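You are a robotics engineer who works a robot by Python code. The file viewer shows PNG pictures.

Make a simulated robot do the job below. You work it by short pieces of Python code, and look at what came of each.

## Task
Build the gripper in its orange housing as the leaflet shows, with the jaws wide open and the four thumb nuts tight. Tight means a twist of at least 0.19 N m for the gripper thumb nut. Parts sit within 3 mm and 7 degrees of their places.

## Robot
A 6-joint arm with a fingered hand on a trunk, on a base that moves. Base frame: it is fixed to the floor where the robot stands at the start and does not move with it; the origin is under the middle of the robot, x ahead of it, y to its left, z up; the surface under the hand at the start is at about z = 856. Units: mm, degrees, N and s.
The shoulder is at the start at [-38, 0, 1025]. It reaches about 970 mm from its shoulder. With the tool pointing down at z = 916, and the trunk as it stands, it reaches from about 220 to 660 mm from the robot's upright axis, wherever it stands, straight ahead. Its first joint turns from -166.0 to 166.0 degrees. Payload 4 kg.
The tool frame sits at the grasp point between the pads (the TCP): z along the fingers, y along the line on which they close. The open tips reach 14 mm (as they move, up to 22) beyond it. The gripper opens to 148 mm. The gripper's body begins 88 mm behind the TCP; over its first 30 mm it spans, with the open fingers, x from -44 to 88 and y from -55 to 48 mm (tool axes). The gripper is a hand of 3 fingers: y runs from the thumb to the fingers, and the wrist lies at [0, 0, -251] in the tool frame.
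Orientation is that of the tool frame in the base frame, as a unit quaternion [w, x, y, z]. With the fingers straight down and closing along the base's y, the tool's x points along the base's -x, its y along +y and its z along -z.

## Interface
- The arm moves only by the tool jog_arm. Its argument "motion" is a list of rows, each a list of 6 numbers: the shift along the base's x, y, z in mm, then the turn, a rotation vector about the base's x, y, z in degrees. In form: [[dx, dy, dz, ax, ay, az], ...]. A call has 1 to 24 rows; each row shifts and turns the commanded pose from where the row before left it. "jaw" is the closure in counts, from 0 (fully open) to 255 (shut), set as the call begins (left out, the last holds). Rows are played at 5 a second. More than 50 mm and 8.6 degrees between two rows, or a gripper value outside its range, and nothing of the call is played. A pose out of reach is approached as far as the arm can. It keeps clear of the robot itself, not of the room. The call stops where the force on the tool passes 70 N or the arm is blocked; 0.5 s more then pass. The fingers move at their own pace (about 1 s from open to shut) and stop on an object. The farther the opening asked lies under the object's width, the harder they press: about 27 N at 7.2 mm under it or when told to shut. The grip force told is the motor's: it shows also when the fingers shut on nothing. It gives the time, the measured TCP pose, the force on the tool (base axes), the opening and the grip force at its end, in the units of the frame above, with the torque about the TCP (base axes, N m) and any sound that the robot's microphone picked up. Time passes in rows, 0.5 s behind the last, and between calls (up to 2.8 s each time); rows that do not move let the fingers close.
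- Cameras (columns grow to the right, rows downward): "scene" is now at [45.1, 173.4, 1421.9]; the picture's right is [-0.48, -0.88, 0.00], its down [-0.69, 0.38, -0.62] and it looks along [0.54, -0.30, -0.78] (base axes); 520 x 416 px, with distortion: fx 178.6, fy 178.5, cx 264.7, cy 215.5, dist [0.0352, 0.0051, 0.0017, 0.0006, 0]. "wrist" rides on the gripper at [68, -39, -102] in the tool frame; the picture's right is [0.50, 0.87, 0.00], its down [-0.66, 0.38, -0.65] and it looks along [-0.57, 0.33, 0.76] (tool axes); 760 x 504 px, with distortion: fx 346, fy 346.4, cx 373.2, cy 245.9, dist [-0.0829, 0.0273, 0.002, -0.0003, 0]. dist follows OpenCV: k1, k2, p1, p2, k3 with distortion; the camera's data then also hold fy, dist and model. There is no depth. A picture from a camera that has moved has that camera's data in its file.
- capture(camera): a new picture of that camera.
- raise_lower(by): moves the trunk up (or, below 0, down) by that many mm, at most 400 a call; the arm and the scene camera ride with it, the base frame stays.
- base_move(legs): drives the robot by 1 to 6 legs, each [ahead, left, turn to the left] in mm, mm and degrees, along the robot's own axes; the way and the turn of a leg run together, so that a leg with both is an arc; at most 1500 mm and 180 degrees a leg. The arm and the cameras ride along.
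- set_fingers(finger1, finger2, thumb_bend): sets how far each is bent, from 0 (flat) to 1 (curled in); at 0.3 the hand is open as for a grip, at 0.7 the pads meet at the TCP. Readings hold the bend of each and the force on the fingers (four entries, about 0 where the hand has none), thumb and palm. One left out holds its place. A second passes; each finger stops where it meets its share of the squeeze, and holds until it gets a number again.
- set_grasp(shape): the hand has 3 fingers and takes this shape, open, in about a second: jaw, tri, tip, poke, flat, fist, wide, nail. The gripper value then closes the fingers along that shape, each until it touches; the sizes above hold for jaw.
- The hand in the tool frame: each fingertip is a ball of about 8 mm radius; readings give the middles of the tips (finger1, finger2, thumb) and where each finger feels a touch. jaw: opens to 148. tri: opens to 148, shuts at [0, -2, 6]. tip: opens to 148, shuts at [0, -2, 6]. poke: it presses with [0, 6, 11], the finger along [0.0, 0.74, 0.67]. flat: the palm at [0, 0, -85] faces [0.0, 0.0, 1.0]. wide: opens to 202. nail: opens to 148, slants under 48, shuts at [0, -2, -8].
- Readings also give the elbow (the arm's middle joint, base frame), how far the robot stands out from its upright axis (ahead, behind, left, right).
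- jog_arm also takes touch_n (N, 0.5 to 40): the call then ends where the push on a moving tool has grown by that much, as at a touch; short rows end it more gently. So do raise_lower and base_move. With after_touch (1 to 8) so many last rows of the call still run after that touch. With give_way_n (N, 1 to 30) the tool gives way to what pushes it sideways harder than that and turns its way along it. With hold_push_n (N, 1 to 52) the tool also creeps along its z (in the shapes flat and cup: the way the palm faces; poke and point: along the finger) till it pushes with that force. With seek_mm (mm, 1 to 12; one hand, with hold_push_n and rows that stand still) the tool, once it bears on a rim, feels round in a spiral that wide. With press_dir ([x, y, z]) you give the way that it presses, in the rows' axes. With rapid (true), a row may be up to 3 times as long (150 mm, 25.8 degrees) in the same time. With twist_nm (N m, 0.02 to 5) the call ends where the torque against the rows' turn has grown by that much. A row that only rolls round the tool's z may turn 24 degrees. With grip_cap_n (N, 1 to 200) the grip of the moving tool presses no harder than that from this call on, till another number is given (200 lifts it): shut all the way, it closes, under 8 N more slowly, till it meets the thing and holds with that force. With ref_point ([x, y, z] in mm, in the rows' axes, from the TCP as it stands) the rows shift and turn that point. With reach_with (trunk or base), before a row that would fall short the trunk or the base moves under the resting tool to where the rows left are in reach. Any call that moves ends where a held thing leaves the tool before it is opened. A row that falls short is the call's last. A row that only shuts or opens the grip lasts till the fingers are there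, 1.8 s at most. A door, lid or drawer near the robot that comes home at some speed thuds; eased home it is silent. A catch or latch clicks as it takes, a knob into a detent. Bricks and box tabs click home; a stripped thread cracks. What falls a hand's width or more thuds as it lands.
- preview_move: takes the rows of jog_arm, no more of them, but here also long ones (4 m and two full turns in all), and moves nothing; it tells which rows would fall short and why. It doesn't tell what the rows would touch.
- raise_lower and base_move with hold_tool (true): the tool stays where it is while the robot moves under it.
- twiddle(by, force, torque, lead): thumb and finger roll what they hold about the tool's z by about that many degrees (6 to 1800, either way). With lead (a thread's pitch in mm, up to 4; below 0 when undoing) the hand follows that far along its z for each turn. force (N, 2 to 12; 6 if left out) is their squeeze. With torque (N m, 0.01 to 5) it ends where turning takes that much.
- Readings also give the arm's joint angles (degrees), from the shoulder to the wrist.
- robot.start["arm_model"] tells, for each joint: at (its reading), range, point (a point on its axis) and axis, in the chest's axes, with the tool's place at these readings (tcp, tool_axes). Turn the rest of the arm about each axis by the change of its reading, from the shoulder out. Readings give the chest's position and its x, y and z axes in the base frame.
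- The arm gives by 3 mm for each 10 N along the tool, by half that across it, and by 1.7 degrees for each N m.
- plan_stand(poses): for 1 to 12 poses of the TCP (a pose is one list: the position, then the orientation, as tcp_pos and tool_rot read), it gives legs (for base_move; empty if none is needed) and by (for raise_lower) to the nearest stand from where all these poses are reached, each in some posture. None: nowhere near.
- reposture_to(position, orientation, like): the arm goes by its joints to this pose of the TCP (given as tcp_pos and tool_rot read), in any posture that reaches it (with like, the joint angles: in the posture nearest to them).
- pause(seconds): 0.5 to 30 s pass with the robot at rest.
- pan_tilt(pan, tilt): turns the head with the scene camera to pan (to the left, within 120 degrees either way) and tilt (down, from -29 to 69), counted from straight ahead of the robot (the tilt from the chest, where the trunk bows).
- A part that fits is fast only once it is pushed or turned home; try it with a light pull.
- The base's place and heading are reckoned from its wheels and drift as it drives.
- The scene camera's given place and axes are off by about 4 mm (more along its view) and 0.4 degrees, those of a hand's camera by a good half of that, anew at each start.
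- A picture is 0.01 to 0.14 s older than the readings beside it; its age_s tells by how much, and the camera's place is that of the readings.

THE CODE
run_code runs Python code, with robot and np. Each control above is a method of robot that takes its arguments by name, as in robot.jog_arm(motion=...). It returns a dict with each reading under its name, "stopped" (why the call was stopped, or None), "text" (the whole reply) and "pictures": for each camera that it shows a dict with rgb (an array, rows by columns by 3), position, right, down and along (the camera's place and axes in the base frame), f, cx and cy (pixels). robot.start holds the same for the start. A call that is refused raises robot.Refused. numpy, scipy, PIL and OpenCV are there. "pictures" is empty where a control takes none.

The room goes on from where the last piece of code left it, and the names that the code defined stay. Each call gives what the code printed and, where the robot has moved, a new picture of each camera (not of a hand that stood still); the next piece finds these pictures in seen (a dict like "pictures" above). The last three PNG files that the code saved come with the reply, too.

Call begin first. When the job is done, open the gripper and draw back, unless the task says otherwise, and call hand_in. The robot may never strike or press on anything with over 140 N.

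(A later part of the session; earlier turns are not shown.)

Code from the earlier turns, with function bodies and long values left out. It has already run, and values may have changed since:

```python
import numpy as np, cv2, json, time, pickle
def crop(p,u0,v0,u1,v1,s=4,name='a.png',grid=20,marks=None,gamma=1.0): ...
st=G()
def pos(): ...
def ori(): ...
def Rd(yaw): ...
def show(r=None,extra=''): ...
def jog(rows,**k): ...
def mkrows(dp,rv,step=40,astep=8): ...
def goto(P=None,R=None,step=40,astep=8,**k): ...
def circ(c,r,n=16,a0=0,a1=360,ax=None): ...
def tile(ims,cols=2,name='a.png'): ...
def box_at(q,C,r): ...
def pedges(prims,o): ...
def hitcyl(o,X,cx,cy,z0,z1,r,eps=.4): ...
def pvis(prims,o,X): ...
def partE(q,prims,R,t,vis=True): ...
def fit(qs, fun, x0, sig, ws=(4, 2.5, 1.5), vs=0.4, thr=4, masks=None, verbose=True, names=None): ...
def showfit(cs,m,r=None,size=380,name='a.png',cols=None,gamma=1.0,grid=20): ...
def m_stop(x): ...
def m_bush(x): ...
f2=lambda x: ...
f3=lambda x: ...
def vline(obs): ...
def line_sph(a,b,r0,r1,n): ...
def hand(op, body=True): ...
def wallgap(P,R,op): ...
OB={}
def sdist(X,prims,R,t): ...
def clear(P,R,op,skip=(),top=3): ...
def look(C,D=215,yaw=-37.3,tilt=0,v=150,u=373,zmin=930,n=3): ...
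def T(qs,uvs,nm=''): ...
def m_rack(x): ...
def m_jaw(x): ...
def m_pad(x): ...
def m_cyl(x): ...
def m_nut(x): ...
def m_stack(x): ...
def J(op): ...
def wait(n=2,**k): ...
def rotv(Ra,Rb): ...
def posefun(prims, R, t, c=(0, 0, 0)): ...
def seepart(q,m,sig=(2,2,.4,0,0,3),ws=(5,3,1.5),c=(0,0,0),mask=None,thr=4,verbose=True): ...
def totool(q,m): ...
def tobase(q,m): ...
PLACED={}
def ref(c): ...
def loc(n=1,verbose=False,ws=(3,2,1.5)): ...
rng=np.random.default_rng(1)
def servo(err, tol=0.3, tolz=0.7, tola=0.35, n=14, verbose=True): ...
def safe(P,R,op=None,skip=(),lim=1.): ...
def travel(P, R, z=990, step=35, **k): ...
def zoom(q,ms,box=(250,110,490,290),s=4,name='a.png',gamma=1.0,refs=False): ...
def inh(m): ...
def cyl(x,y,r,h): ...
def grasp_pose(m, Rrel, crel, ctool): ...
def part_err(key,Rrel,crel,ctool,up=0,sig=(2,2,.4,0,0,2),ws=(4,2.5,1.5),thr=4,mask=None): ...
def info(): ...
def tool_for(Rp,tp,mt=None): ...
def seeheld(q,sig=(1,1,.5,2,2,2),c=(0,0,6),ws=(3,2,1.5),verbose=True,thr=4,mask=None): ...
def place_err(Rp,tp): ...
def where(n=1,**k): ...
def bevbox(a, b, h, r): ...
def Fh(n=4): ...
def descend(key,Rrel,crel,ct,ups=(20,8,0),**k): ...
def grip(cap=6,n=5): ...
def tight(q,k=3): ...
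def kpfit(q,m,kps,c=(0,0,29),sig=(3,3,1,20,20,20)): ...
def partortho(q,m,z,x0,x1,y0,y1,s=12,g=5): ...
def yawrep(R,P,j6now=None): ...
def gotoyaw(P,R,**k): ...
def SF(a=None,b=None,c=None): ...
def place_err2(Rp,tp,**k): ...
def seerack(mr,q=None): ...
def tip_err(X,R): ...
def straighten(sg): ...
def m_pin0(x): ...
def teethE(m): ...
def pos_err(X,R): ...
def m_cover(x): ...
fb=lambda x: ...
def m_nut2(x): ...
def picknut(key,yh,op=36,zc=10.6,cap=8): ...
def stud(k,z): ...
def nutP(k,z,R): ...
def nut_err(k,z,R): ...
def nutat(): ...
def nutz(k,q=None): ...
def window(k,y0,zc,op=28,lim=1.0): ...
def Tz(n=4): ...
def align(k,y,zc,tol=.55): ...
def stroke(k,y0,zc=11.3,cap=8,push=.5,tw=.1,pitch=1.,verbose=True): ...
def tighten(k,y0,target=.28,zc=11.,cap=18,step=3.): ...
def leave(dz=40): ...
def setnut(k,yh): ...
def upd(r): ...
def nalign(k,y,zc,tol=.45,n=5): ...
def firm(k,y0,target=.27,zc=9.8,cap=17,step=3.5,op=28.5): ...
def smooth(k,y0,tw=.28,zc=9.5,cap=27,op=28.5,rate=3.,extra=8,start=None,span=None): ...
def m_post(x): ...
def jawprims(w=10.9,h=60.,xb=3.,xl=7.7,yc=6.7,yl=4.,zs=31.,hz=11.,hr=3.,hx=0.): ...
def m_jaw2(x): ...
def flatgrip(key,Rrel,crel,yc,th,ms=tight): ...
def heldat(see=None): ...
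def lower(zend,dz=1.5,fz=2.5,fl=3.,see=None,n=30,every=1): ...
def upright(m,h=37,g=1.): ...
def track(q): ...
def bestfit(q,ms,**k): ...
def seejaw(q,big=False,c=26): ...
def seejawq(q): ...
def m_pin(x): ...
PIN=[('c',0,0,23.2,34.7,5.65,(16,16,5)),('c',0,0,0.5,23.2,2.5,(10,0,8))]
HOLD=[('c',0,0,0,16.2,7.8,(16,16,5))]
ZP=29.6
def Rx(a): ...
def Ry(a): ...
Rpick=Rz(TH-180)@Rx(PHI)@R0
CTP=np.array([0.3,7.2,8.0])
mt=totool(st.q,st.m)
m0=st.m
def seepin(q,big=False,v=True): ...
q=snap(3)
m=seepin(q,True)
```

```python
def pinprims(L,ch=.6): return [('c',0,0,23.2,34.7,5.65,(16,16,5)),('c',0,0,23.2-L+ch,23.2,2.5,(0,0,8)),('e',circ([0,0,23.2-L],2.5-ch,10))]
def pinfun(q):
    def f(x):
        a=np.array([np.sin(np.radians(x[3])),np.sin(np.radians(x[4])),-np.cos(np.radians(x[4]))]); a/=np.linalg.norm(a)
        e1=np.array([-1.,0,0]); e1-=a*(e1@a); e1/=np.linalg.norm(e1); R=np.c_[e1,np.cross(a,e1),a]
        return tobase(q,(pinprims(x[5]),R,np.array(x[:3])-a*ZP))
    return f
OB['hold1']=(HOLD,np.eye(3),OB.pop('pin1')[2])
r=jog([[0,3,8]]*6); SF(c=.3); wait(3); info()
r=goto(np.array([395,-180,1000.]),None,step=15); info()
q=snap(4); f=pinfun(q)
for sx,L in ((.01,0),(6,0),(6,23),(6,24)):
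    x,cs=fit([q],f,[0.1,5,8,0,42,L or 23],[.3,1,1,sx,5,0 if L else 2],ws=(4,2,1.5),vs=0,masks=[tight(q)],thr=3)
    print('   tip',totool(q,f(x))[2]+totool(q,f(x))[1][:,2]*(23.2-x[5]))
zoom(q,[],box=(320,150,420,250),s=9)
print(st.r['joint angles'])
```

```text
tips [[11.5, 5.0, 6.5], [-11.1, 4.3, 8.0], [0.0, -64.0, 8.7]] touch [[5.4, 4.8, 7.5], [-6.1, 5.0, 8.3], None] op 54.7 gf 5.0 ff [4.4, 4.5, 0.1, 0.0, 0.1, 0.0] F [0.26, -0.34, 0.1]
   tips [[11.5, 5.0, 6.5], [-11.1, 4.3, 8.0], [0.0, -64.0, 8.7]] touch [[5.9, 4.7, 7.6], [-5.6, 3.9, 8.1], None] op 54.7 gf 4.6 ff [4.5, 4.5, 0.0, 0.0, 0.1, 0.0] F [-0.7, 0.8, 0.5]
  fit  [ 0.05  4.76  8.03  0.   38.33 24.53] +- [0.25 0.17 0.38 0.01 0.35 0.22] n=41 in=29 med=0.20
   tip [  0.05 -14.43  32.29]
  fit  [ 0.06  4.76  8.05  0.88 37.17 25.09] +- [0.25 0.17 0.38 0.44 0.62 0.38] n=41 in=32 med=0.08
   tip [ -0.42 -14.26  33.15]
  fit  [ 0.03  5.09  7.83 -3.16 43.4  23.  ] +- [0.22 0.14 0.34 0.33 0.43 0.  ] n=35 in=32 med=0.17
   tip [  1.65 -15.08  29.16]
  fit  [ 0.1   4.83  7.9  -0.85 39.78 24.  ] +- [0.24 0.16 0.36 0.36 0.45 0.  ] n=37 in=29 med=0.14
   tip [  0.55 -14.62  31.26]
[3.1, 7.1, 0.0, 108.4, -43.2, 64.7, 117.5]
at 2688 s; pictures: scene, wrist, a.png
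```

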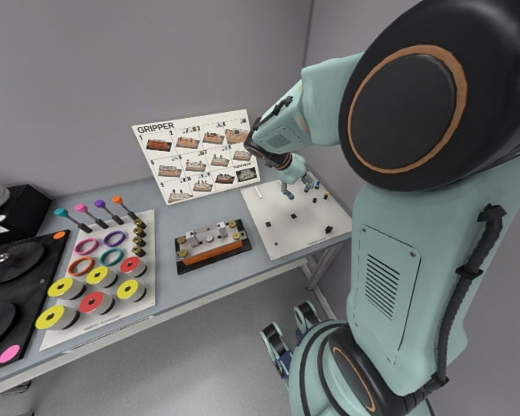

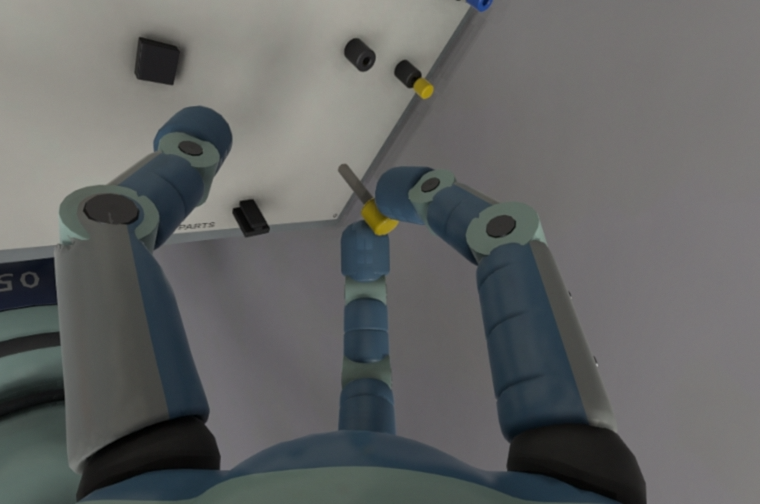

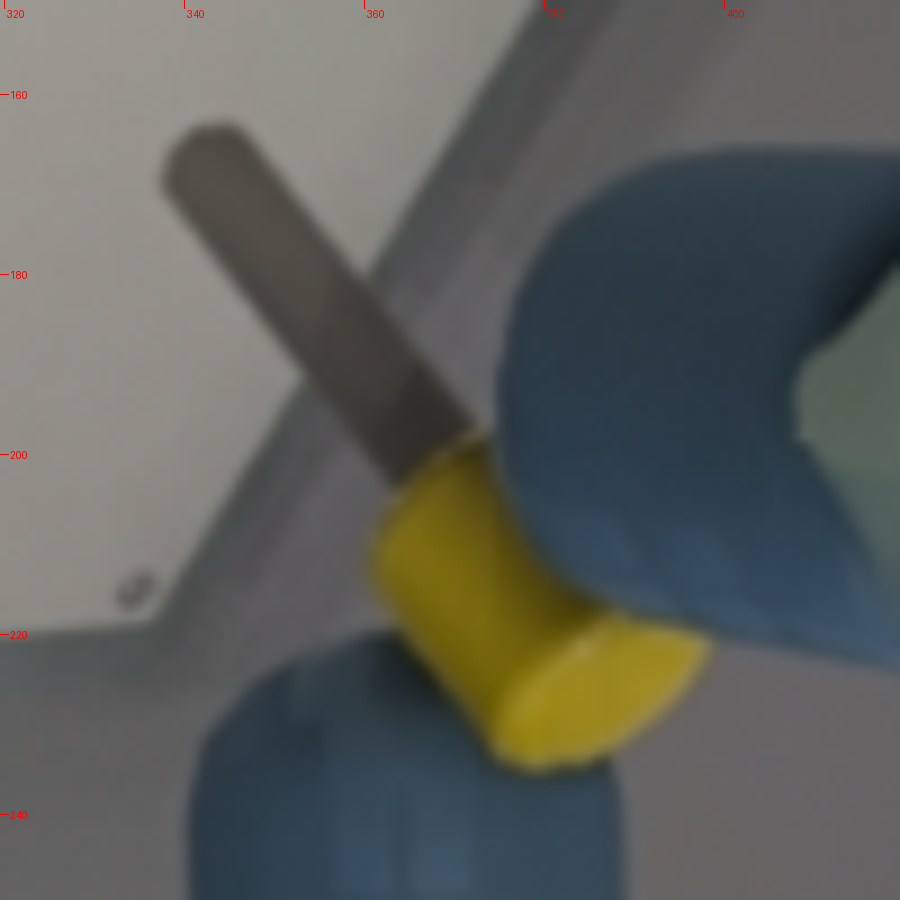

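```python
x,cs=fit([q],f,[0.1,5,8,0,39,24.5],[.3,1,1,.01,5,.01],ws=(4,2,1.5),vs=0,masks=[tight(q)],thr=3); XP=x.copy()
def pinheld(x):
    p,R,t=totool(q,pinfun(q)(x)); return p,R,t
st.held=pinheld(XP)
print(st.r['bend']); SF(c=.1); wait(3); info(); print(st.r['bend'])
def pinpose(tip,up=0):
    # tool pose that lays the held pin along +x_h with its tip at h-point tip
    a=-st.held[1][:,2]; th=np.degrees(np.arctan2(a[2],-a[1]))
    R=RH@Ry(-th)@Rd(90); T=st.held[2]+st.held[1][:,2]*(23.2-24.5)
    return h2b(tip)-R@T,R
P,R=pinpose([-30,47,60]); print(b2h(P),R[:,2])
P1=np.array([380,20,1030.]); R1=Rd(-90)
rows=[list(np.array([395,-120,1030.])-pos())+list(rotv(Rd(TH-180),ori())),list(P1-[395,-120,1030])+[0,0,97.3]]
P2_=h2b([-60,47,120]); rows+=[list((P2_-P1)/2)+[0,0,86.3]]*2
rows+=[list(P-P2_)+list(rotv(R,Rd(82.6)))]
for tip in ([-14,47,18.8],[-2,47,18.8]):
    Pn,_=pinpose(tip); rows+=[list(Pn-P)+[0,0,0]]; P=Pn
print(robot.preview_move(motion=[[float(v) for v in r] for r in rows])['text'])
```

```text
fit  [ 0.08  4.74  7.99  0.   38.34 24.5 ] +- [0.19 0.13 0.33 0.01 0.3  0.01] n=41 in=29 med=0.20
[0.67, 0.67, 0.47]
   tips [[11.5, 5.0, 6.5], [-11.1, 4.3, 8.0], [-0.1, -94.9, -1.4]] touch [[6.1, 5.0, 7.9], [-5.8, 5.0, 7.1], None] op 86.0 gf 4.4 ff [4.4, 4.3, 0.0, 0.0, 0.1, 0.0] F [0.1, -0.04, -0.05]
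[0.67, 0.67, 0.32]
[-64.23  47.08  68.68] [ 0.78 -0.1  -0.62]
every row is in reach
fingertips at the last pose, as now bent (base frame): [[374.0, 224.0, 921.0], [377.0, 247.0, 922.0], [431.0, 229.0, 1004.0]]
at 2690 s; pictures: scene, wrist
```

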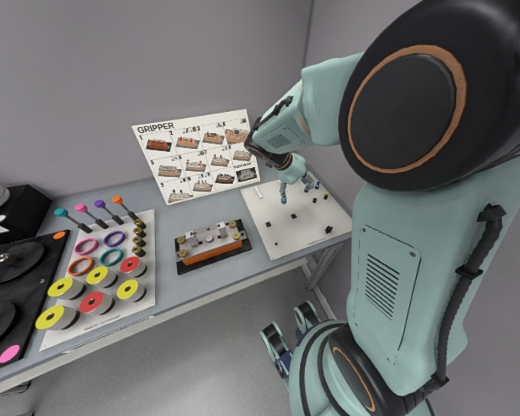

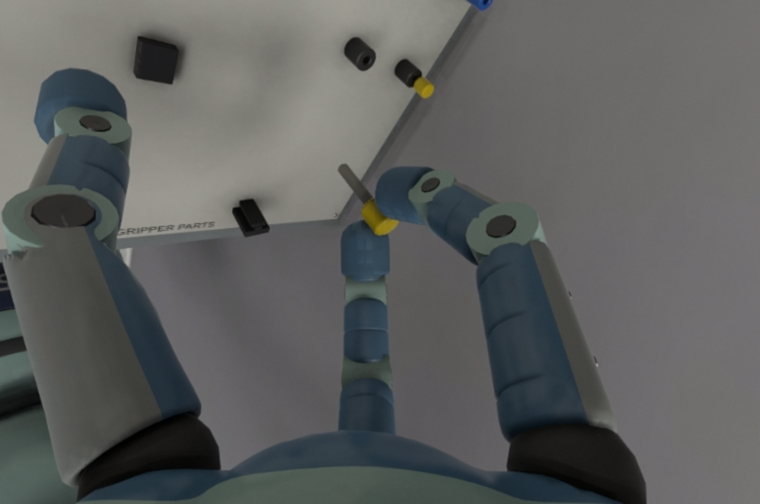

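```python
def mv(P,R,step=25,astep=7):
    r=goto(P,R,step=step,astep=astep)
    if r['stopped']: show(); raise RuntimeError(r['stopped'])
mv([395,-120,1030],Rd(TH-180)); mv(P1,Rd(-90)); mv((P1+P2_)/2,Rd(-3.7)); mv(P2_,Rd(82.6)); print(st.r['joint angles']); info()
P,R=pinpose([-30,47,60]); mv(P,R,step=15,astep=5); wait(1); show(); print(st.r['joint angles'])
P,R=pinpose([-20,47,24]); mv(P,R,step=8); wait(1)
def seepin(q,sig=(.15,.5,.5,.01,3,.01),verbose=True):
    global XP
    XP,cs=fit([q],pinfun(q),XP,sig,ws=(4,2,1.5),vs=0,masks=[tight(q)],thr=3,verbose=verbose); st.held=totool(q,pinfun(q)(XP)); return tobase(q,st.held)
def tipof(m): return b2h(m[2]+m[1][:,2]*(23.2-XP[5]))
q=loc(3,verbose=True,ws=(6,3,2,1.5)); m=seepin(q); print('tip',tipof(m),'axis',RH.T@-m[1][:,2])
mj=seepart(q,PLACED['jawL'],sig=(.3,.5,.2,.5,.5,1),c=(0,0,11),mask=tight(q),ws=(3,2,1.5),thr=3); print(inh(mj))
zoom(q,[m,mj],box=(250,90,450,260),s=5)
```

```text
[-35.6, 4.5, 0.0, 100.6, -6.9, 66.6, -134.5]
   tips [[11.5, 5.0, 6.5], [-11.1, 4.3, 8.0], [-0.1, -94.9, -1.4]] touch [[6.3, 5.8, 7.8], [-6.3, 5.0, 8.0], None] op 86.1 gf 4.3 ff [4.2, 4.3, 0.0, 0.0, 0.0, 0.0] F [-0.2, 0.5, -0.7]
 t=2704 P [343.8, 239.2, 970.3] yaw 82.6 z [0.779, -0.101, -0.619] F [-0.2, -0.1, 0.5] T [0.0, -0.02, -0.02] op 86.1 gf 4.2 ff [4.2, 4.3, 0.0, 0.0, 0.0, 0.1]  
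[-58.2, 3.2, 0.0, 136.5, -89.3, 53.4, -45.3]
  loc n=128 in=73 med=0.28 d [ 0.    0.05  0.03 -0.19  0.07 -0.47] P_h [-55.32  47.37  32.03] yaw_h 90.00 z [0.7785, -0.1004, -0.6195]
  fit  [ 0.14  5.22  8.1   0.   37.8  24.5 ] +- [0.13 0.1  0.22 0.01 0.4  0.01] n=34 in=27 med=0.20
tip [-21.29  47.23  22.65] axis [ 1.   -0.   -0.01]
  fit  [-0.06  0.06  0.09  0.18 -0.03 -0.03] +- [0.14 0.07 0.09 0.09 0.16 0.22] n=91 in=78 med=0.20
h [ 0.3  47.08  8.  ] yaw -89.62 tilt [-0.52 -0.18]
at 2706 s; pictures: scene, wrist, a.png
```

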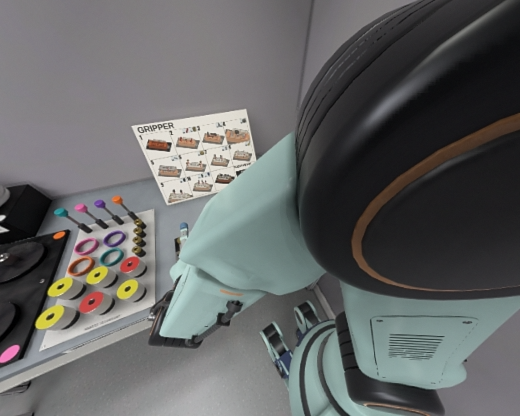

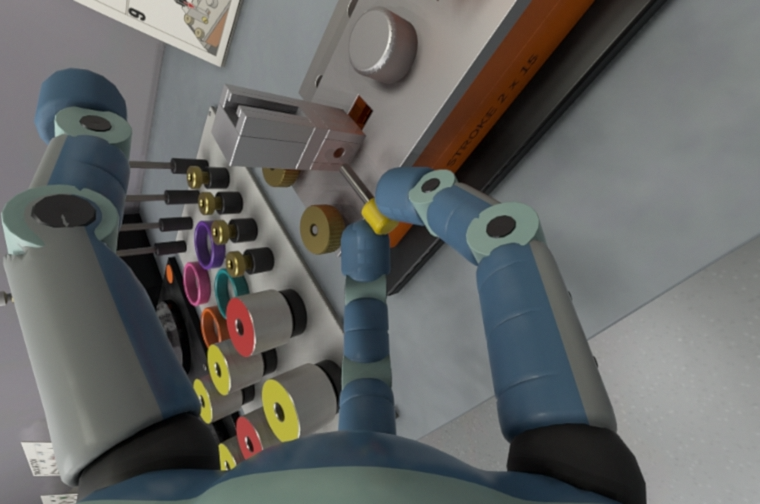

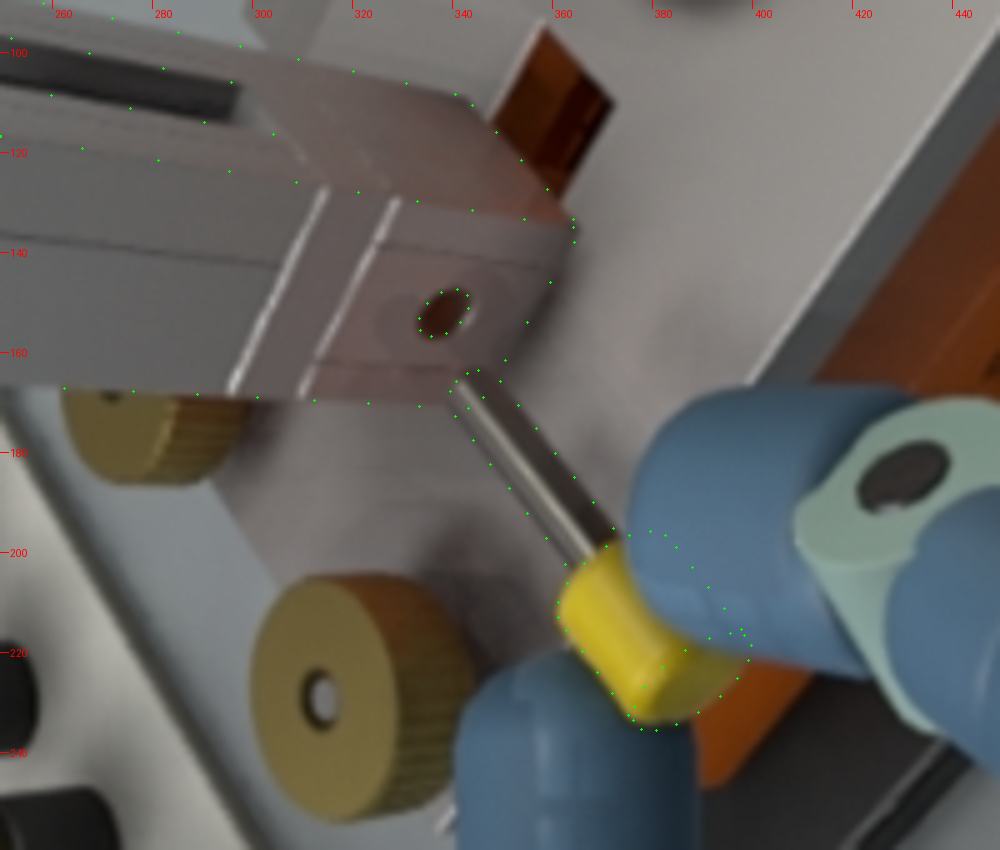

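```python
src='''
def pinstate(key):
    q=loc(); st.q=q; m=seepin(q,verbose=False); st.m=m
    mj=seepart(q,PLACED[key],sig=(.2,.5,.15,.3,.3,.7),c=(0,0,11),mask=tight(q),ws=(3,2,1.5),thr=3,verbose=False); st.mj=mj
    sgn=-np.sign((RH.T@mj[1])[0,1]); hole=b2h(mj[2]+mj[1]@[0,sgn*10.9,10.9])
    return tipof(m),RH.T@-m[1][:,2],hole
def pin_err(key,dx,off=(0,0)):
    def err():
        tip,ax,hole=pinstate(key); d=hole+[dx,off[0],off[1]]-tip
        rv=np.degrees(np.cross(ax,[1,0,0])); R=st.q['R']; rv[0]=-np.degrees((RH.T@R)[2,0])*-1
        rv=RH@rv; lever=st.q['P']-h2b(tip)
        return RH@d+np.cross(np.radians(rv),lever),rv
    return err
def pinservo(key,dx,tol=.3,n=14,off=(0,0)):
    e=pin_err(key,dx,off); cum=np.zeros(6); est=[]; log=[]
    for i in range(n):
        dp,rv=e(); tip,ax,hole=tipof(st.m),None,None
        sgn=-np.sign((RH.T@st.mj[1])[0,1]); hole=b2h(st.mj[2]+st.mj[1]@[0,sgn*10.9,10.9]); d=hole+[dx,off[0],off[1]]-tip
        log.append(round(float(np.hypot(*d[1:])),2)); k=1+max(0,i-n/2)*.15
        if (log[-1]<tol*k and abs(d[0])<1 and np.linalg.norm(rv)<1.2) or i==n-1: break
        if np.linalg.norm(rv)<1.2: dp=RH@d; rv=np.zeros(3)
        x=np.r_[dp,rv]
        if np.linalg.norm(dp)>3 or np.linalg.norm(rv)>0: est=[]; tgt=cum+x
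        else:
            est.append(cum+x); tgt=np.mean(est[-5:],0)
            if len(est)>1: tgt=tgt+np.r_[rng.normal(0,.15,3),rng.normal(0,.1,2),0]
        s=tgt-cum; r=jog(mkrows(s[:3],s[3:],6,3)); cum=tgt
        if r['stopped']: show(); break
    print('  pinservo',log,'left',d,'rv',rv)
def feed(key,xend,step=1.,n=14,fmax=1.6):
    F0=Fh(4)
    for i in range(n):
        r=jog([list(RH@[step,0,0])]+[[0]*6]); F=Fh(3)-F0; tip,ax,hole=pinstate(key)
        print('  ',i,'F',F,'tip-hole',tip-hole,'ax',ax,st.r['finger forces'][:2],r['stopped'] or '')
        if F[0]<-fmax or np.hypot(*F[1:])>2.5 or r['stopped']: return False
        if tip[0]>xend: return True
    return True
'''
open('lib23.py','w').write(src); exec(src)
print(pin_err('jawL',-3)())
pinservo('jawL',-2.2)
zoom(st.q,[st.m,st.mj],box=(300,120,420,240),s=7,name='b.png')
ok=feed('jawL',-8.0,n=6)
zoom(st.q,[],box=(300,120,420,240),s=7)
```

```text
(array([ 7.44, -1.21, -4.15]), array([-0.03, -0.42, -0.  ]))
  pinservo [3.95, 1.03, 0.48, 0.56, 0.72, 0.82, 0.57, 0.32, 0.12] left [ 0.21 -0.11 -0.04] rv [-0.03 -0.48 -0.01]
   0 F [-0.08  0.24 -0.43] tip-hole [-1.48 -0.19  0.05] ax [ 1.   -0.   -0.01] [4.2, 4.2] 
   1 F [ 0.18 -0.07 -0.07] tip-hole [-1.02  0.79 -0.18] ax [ 1.   -0.   -0.01] [4.2, 4.2] 
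   2 F [-0.13 -0.03 -0.39] tip-hole [ 0.59 -0.01 -1.22] ax [ 1.    0.   -0.04] [3.0, 3.0] 
   3 F [-0.24  0.23  0.27] tip-hole [ 1.16 -0.32 -1.28] ax [ 1.    0.   -0.05] [3.1, 3.3] 
   4 F [-1.02  0.31  1.17] tip-hole [ 2.07  0.07 -2.53] ax [ 1.    0.   -0.06] [3.9, 3.4] 
   5 F [-0.57 -0.09  0.92] tip-hole [ 4.39  0.14 -2.79] ax [ 1.    0.   -0.08] [3.8, 3.5]
at 2718 s; pictures: scene, wrist, b.png, a.png
```

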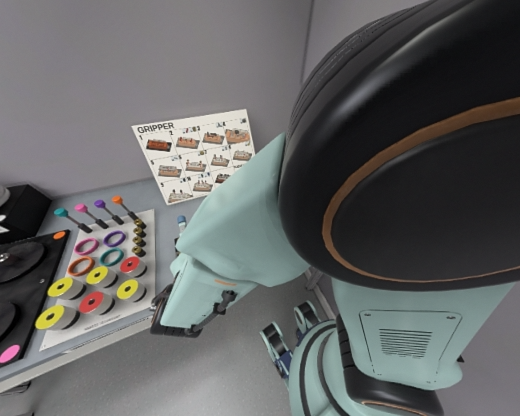

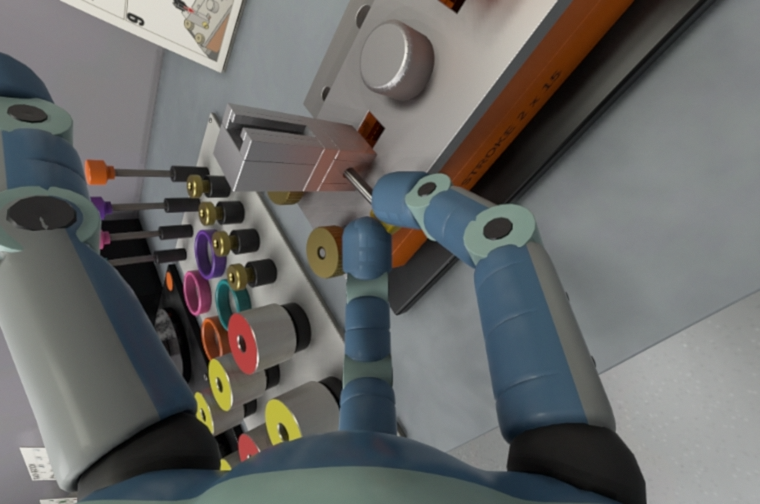

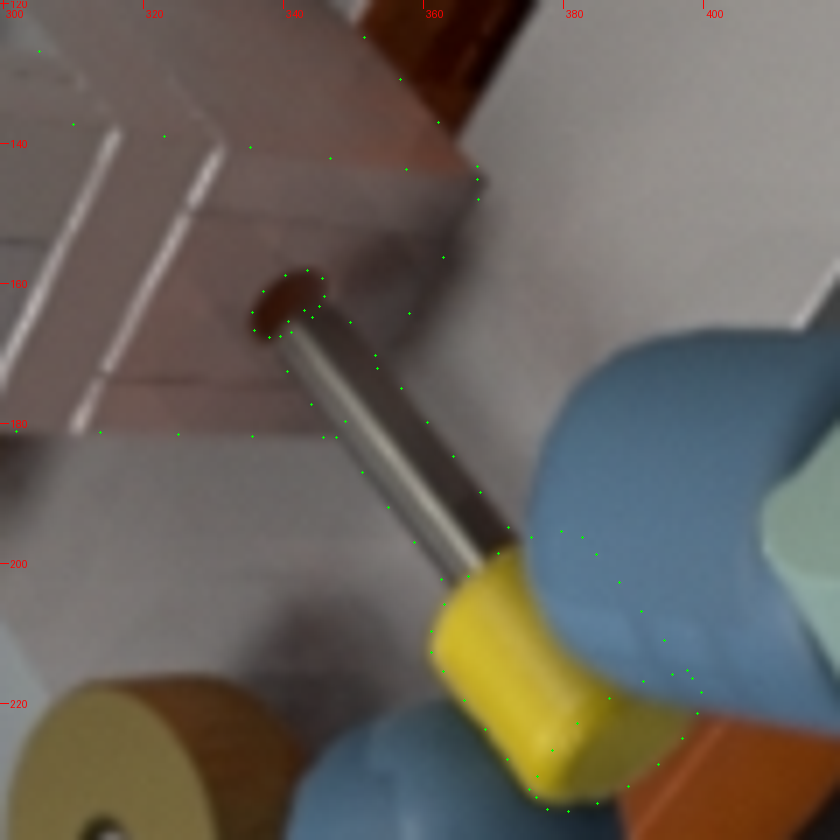

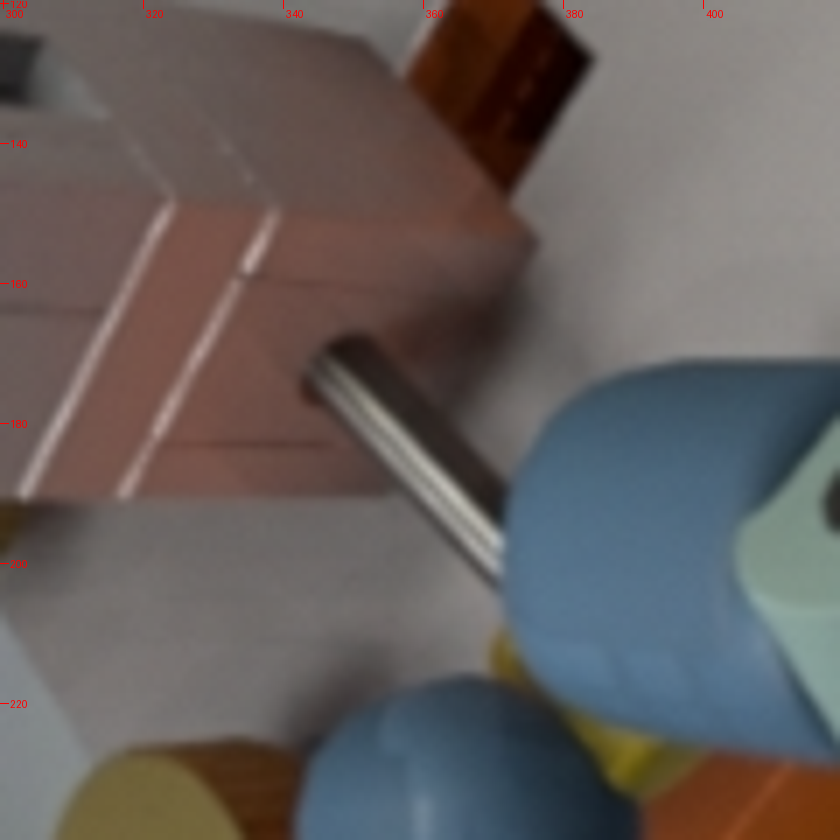

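```python
info(); print(st.r['bend'])
q=loc(4,verbose=True); st.q=q
mj=seepart(q,PLACED['jawL'],sig=(.5,.5,.3,1,1,1),c=(0,0,11),mask=tight(q),ws=(3,2,1.5),thr=3); print(inh(mj))
def pin_h(x):
    # tip at h point x[:3]; yaw, pitch of the axis
    a=np.array([np.cos(np.radians(x[4]))*np.cos(np.radians(x[3])),np.cos(np.radians(x[4]))*np.sin(np.radians(x[3])),np.sin(np.radians(x[4]))])
    z=-RH@a; e1=np.cross([0,0,1.],z); e1/=np.linalg.norm(e1); R=np.c_[e1,np.cross(z,e1),z]
    return pinprims(24.5),R,h2b(x[:3])+z*1.3
for x0 in ([-10,47.1,18.9,0,12],[-8,47.1,18.9,0,10]):
    x,cs=fit([q],pin_h,x0,[2,.3,.3,3,8],ws=(6,3,1.5),vs=0,masks=[tight(q)],thr=3)
m=pin_h(x); mt=totool(q,m); print('head middle in tool',mt[2]+mt[1][:,2]*29,'in h',b2h(m[2]+m[1][:,2]*29))
print([b2h(q['P']+q['R']@np.array(t)) for t in st.r['fingertips']])
zoom(q,[m,mj],box=(310,140,430,260),s=8,gamma=.8)
```

```text
tips [[10.1, 4.3, 5.5], [-8.5, 4.4, 6.1], [0.4, -111.1, -11.8]] touch [[6.1, 7.1, 11.7], [-5.1, 7.1, 13.3], None] op 101.8 gf 3.6 ff [3.8, 3.5, 0.0, 0.1, 0.0, 0.1] F [-0.56, -0.08, 1.19]
[0.68, 0.69, 0.23]
  loc n=140 in=99 med=0.24 d [-0.01  0.01  0.02  0.41 -0.54  0.  ] P_h [-40.83  47.48  27.99] yaw_h 90.01 z [0.7785, -0.0997, -0.6196]
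  fit  [-0.04  0.06 -0.01  0.1   0.39  0.12] +- [0.14 0.07 0.1  0.09 0.17 0.21] n=87 in=69 med=0.16
h [ 0.24 47.05  7.9 ] yaw -89.47 tilt [-0.12 -0.04]
  fit  [-9.46 46.98 18.73  0.09 13.7 ] +- [0.28 0.19 0.26 0.87 1.05] n=24 in=10 med=0.60
  fit  [-7.65 47.12 18.93  1.14  9.65] +- [0.26 0.18 0.27 0.79 0.97] n=20 in=11 med=0.46
head middle in tool [ 0.96  9.05 11.36] in h [-37.52  46.53  13.85]
[array([-39.17,  37.38,  21.21]), array([-38.77,  55.98,  20.76]), array([ 18.75,  47.06, 122.51])]
at 2718 s; pictures: a.png
```

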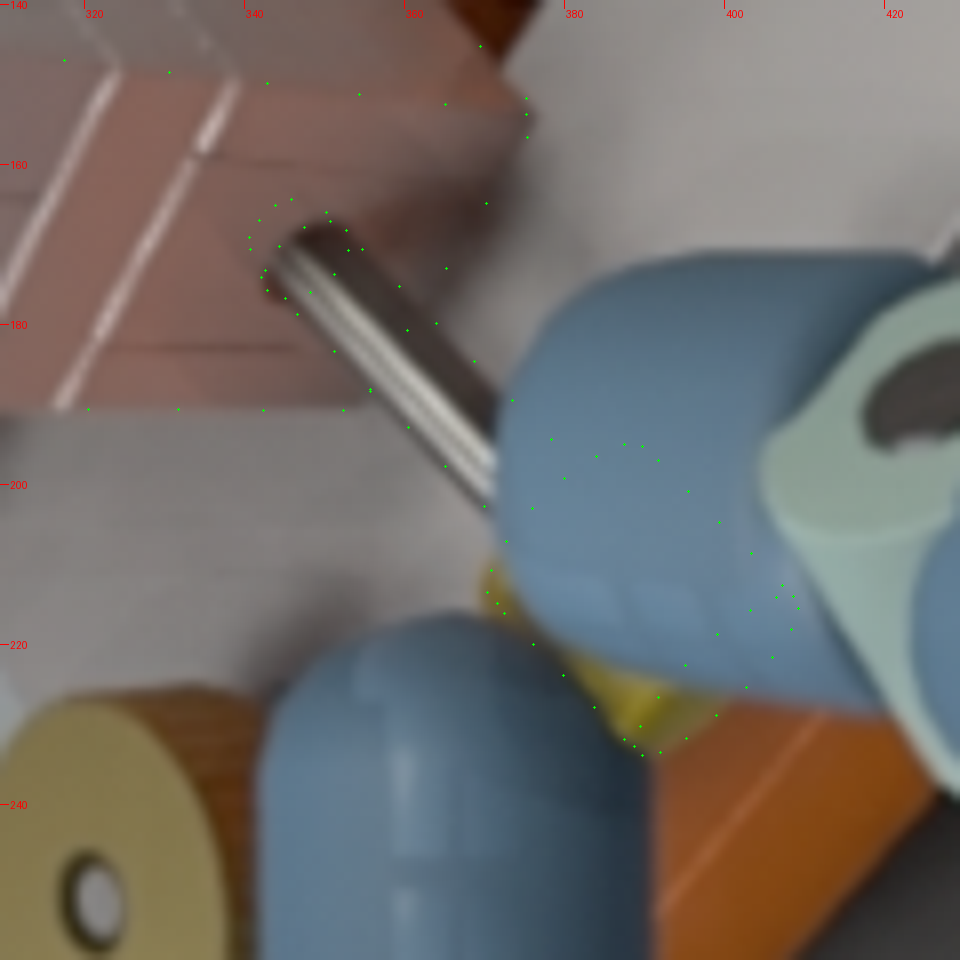

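```python
XH=x.copy()
SF(.655,.655); wait(2); info(); st.held=None
SF(.64,.64); 
q=loc(3); x,cs=fit([q],pin_h,XH,[2,.3,.3,3,8],ws=(6,3,1.5),vs=0,masks=[tight(q)],thr=3); zoom(q,[pin_h(x)],box=(310,140,430,260),s=7,gamma=.8,name='b.png'); info()
jog([list(RH@[-3,0,1])]*6); wait(1)
q=loc(3); st.q=q; x,cs=fit([q],pin_h,x,[2,.3,.3,3,8],ws=(6,3,1.5),vs=0,masks=[tight(q)],thr=3); XH=x.copy(); zoom(q,[pin_h(x)],box=(290,120,430,260),s=7,gamma=.8)
```

```text
tips [[14.1, 8.2, 5.6], [-15.1, 10.0, 6.1], [0.4, -111.1, -11.8]] touch None op 106.3 gf 0.1 ff [0.0, 0.1, 0.0, 0.0, 0.0, 0.1] F [0.0, -0.08, 0.4]
  fit  [-7.66 46.89 18.83 -0.74  9.16] +- [0.16 0.19 0.26 0.49 0.63] n=36 in=21 med=0.39
   tips [[15.6, 9.0, 6.3], [-15.8, 9.0, 6.0], [0.4, -111.1, -11.8]] touch None op 107.5 gf 0.0 ff [0.0, 0.1, 0.0, 0.0, 0.0, 0.0] F [-0.05, -0.16, -0.05]
  fit  [-9.6  46.76 18.66  2.28  2.89] +- [0.29 0.17 0.25 0.38 0.54] n=43 in=28 med=0.31
at 2722 s; pictures: scene, wrist, b.png, a.png
```

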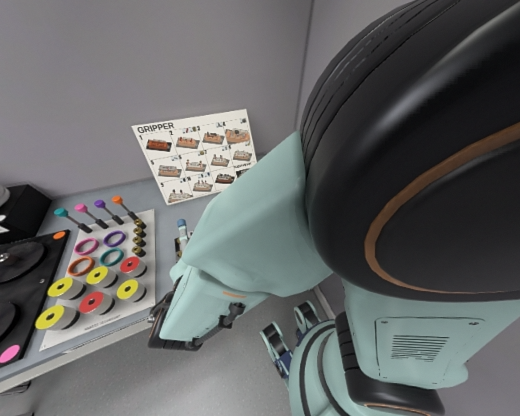

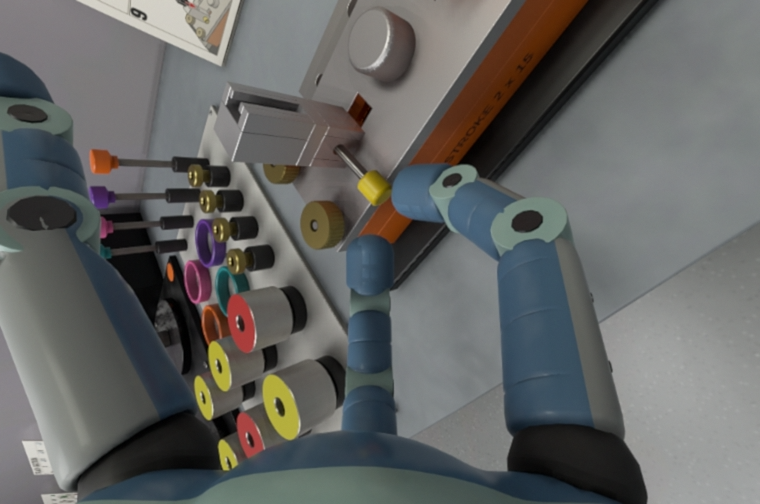

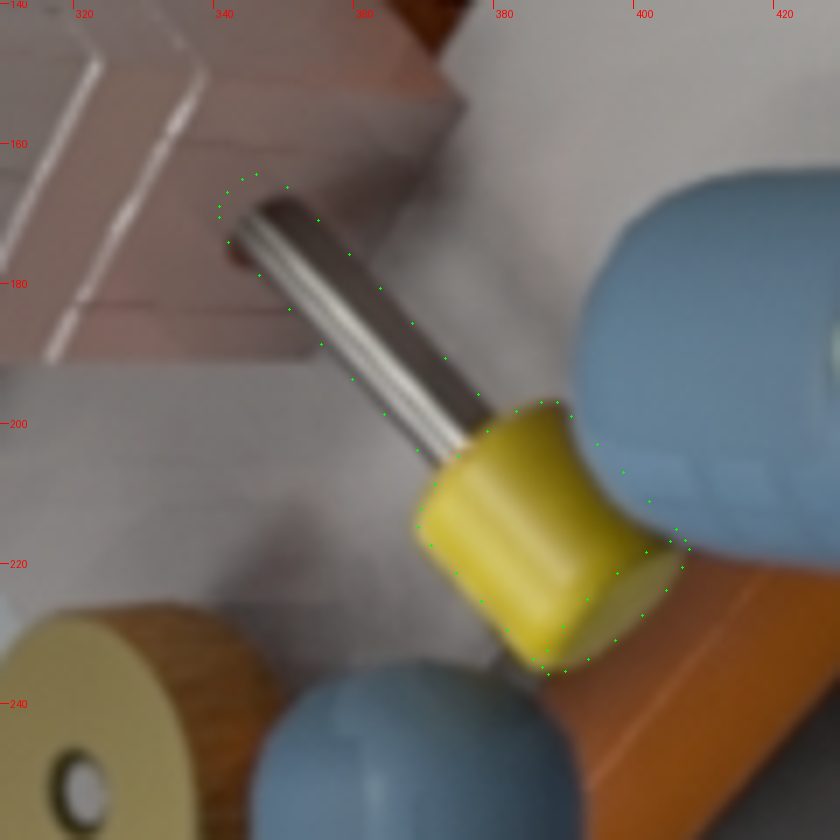

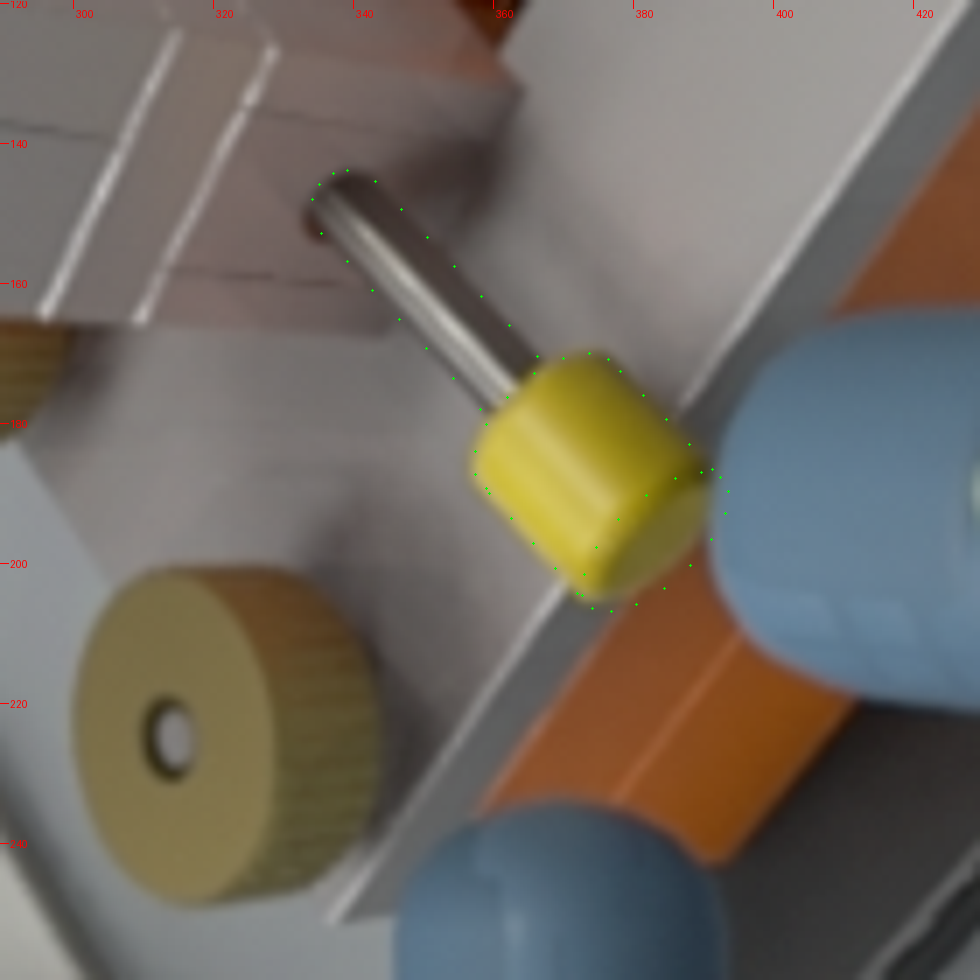

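```python
q1=q
jog([list(RH@[-4,0,3])]*3); p0=pos(); Rp=ori()
mv(p0+RH@[0,70,0],Rp,step=15); wait(1); q2=loc(3,verbose=True,ws=(5,3,1.5))
mv(p0+RH@[5,-25,-10],Rp,step=15); wait(1); q3=loc(3,verbose=True,ws=(5,3,1.5)); show()
x,cs=fit([q1,q2,q3],pin_h,[-7.7,47,18.8,0,8],[2,.3,.3,3,8],ws=(6,3,2,1.5),vs=.15,masks=[tight(q) for q in (q1,q2,q3)],thr=3); XH=x.copy()
showfit(cs,pin_h(x),size=520,cols=3)
```

```text
loc n=51 in=33 med=0.21 d [ 0.03  0.07 -0.03 -0.76 -0.3  -0.4 ] P_h [-71.66 117.9   43.23] yaw_h 89.95 z [0.778, -0.1004, -0.6202]
  loc n=158 in=100 med=0.29 d [ 0.04  0.05 -0.02 -0.25 -0.54  0.22] P_h [-66.23  22.38  32.76] yaw_h 89.96 z [0.778, -0.1005, -0.6202]
 t=2727 P [338.1, 216.8, 935.2] yaw 82.6 z [0.779, -0.101, -0.619] F [0.5, -0.5, 0.2] T [0.01, 0.01, 0.03] op 107.5 gf 0.1 ff [0.0, 0.0, 0.0, 0.0, 0.0, 0.1]  
  fit  [-7.58 46.6  18.86 -1.45  8.92] +- [0.17 0.16 0.22 0.29 0.41] n=120 in=70 med=0.39
at 2727 s; pictures: scene, wrist, a.png
```

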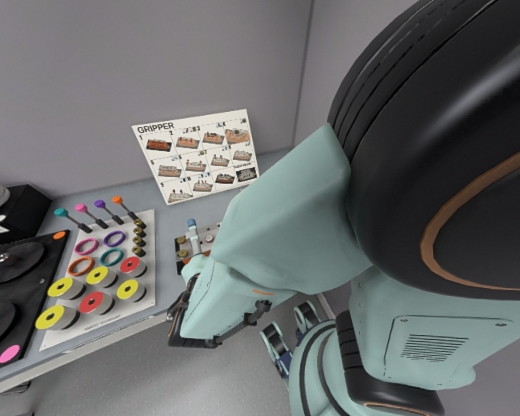

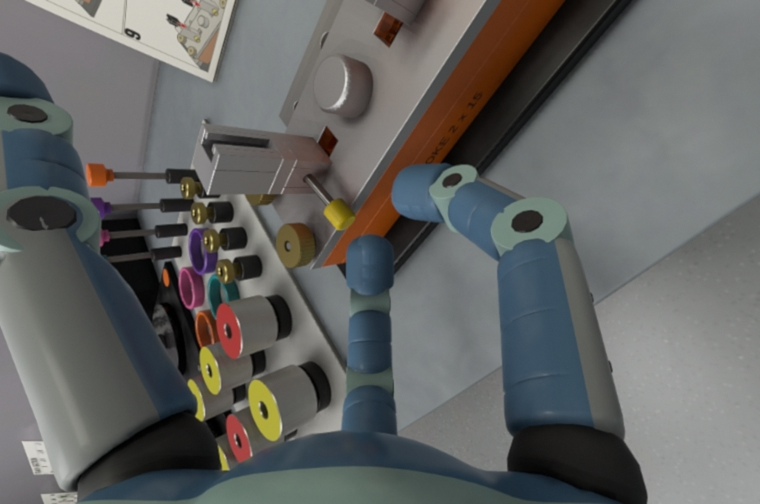

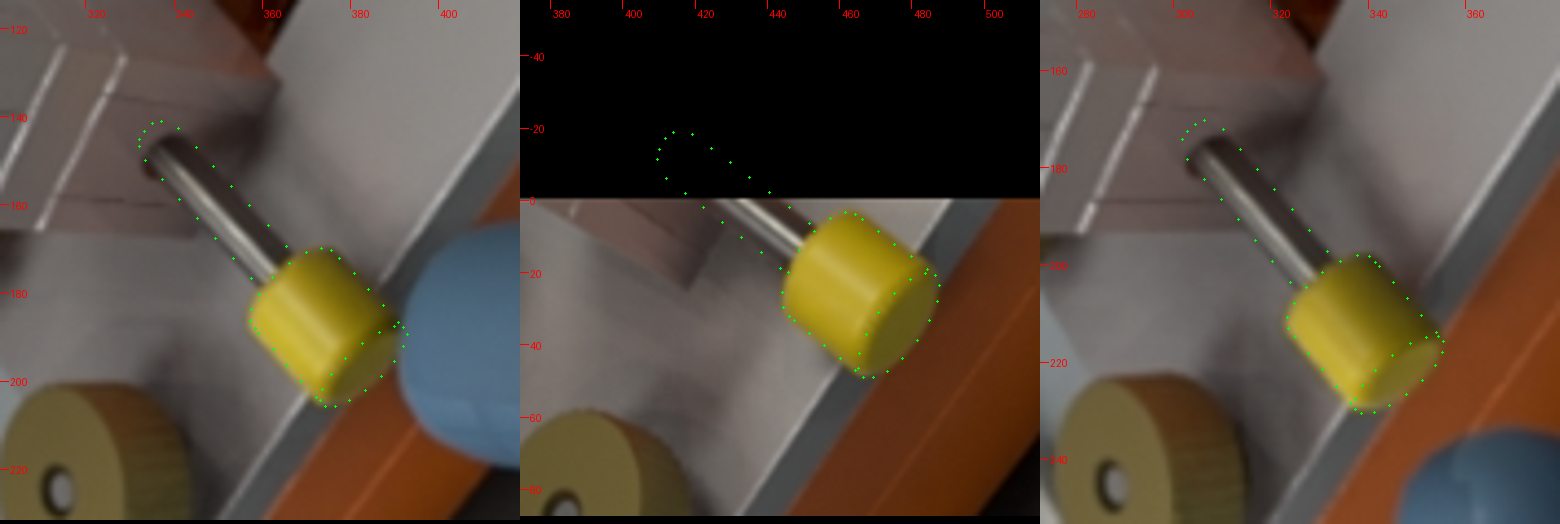

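```python
SF(.697,.697); wait(3); info()
MT=np.array([0,4.3,6.])
def Mh(q=None):
    q=q or loc(); st.q=q; return b2h(q['P']+q['R']@MT)
def toM(X,tol=.5,n=4,step=4):
    for i in range(n):
        d=np.array(X,float)-Mh()
        if np.linalg.norm(d)<tol: break
        r=jog(mkrows(RH@d,[0,0,0],step,8))
        if r['stopped']: show(); break
    return Mh()
print(clear(h2b([-52,47.5,2])-Rp@MT,Rp,(0,0,200),top=3),clear(h2b([-44,47.5,10.8])-Rp@MT,Rp,(0,0,200),top=3))
print(toM([-62,47.4,8],tol=1,step=8)); print(toM([-51.5,47.4,2.5]))
ims=[crop(st.q,300,130,420,250,s=4,name=None,gamma=.8)]; F0=Fh(4)
for X in ([-48.3,47.4,4.3],[-47.3,47.3,6.6],[-46.3,47.2,8.6],[-45,47.2,10.2],[-43.8,47.1,11.2]):
    M=toM(X,tol=.6,n=2,step=1.5); F=Fh(3)-F0; print(M,F,st.r['finger forces']); ims.append(crop(st.q,300,130,420,250,s=4,name=None,gamma=.8))
    if np.linalg.norm(F)>2: break
tile(ims,3)
```

```text
tips [[7.7, 4.9, 6.1], [-7.7, 5.1, 5.8], [0.4, -111.1, -11.8]] touch None op 102.1 gf 0.0 ff [0.1, 0.1, 0.0, 0.0, 0.0, 0.0] F [0.22, 0.15, 0.09]
[('housing', 8.0), ('cover', 8.1), ('jawL', 15.2)] [('cover', 0.8), ('housing', 5.5), ('nNL', 13.3)]
[-62.09  47.16   7.77]
[-51.48  47.38   2.53]
[-48.12  47.08   4.7 ] [0.55 0.02 0.12] [0.0, 0.0, 0.1, 0.0, 0.0, 0.0]
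[-46.6   47.83   6.51] [0.57 0.4  0.12] [0.0, 0.1, 0.0, 0.1, 0.0, 0.1]
[-46.78  47.29   8.67] [ 0.7   0.33 -0.11] [0.1, 0.0, 0.0, 0.0, 0.0, 0.0]
[-44.8   48.56  10.32] [-0.64 -0.34  0.44] [0.0, 0.0, 0.0, 0.0, 0.0, 0.0]
[-44.15  46.83  11.44] [-0.35 -0.26  0.21] [0.0, 0.0, 0.0, 0.0, 0.0, 0.0]
at 2742 s; pictures: scene, wrist, a.png
```

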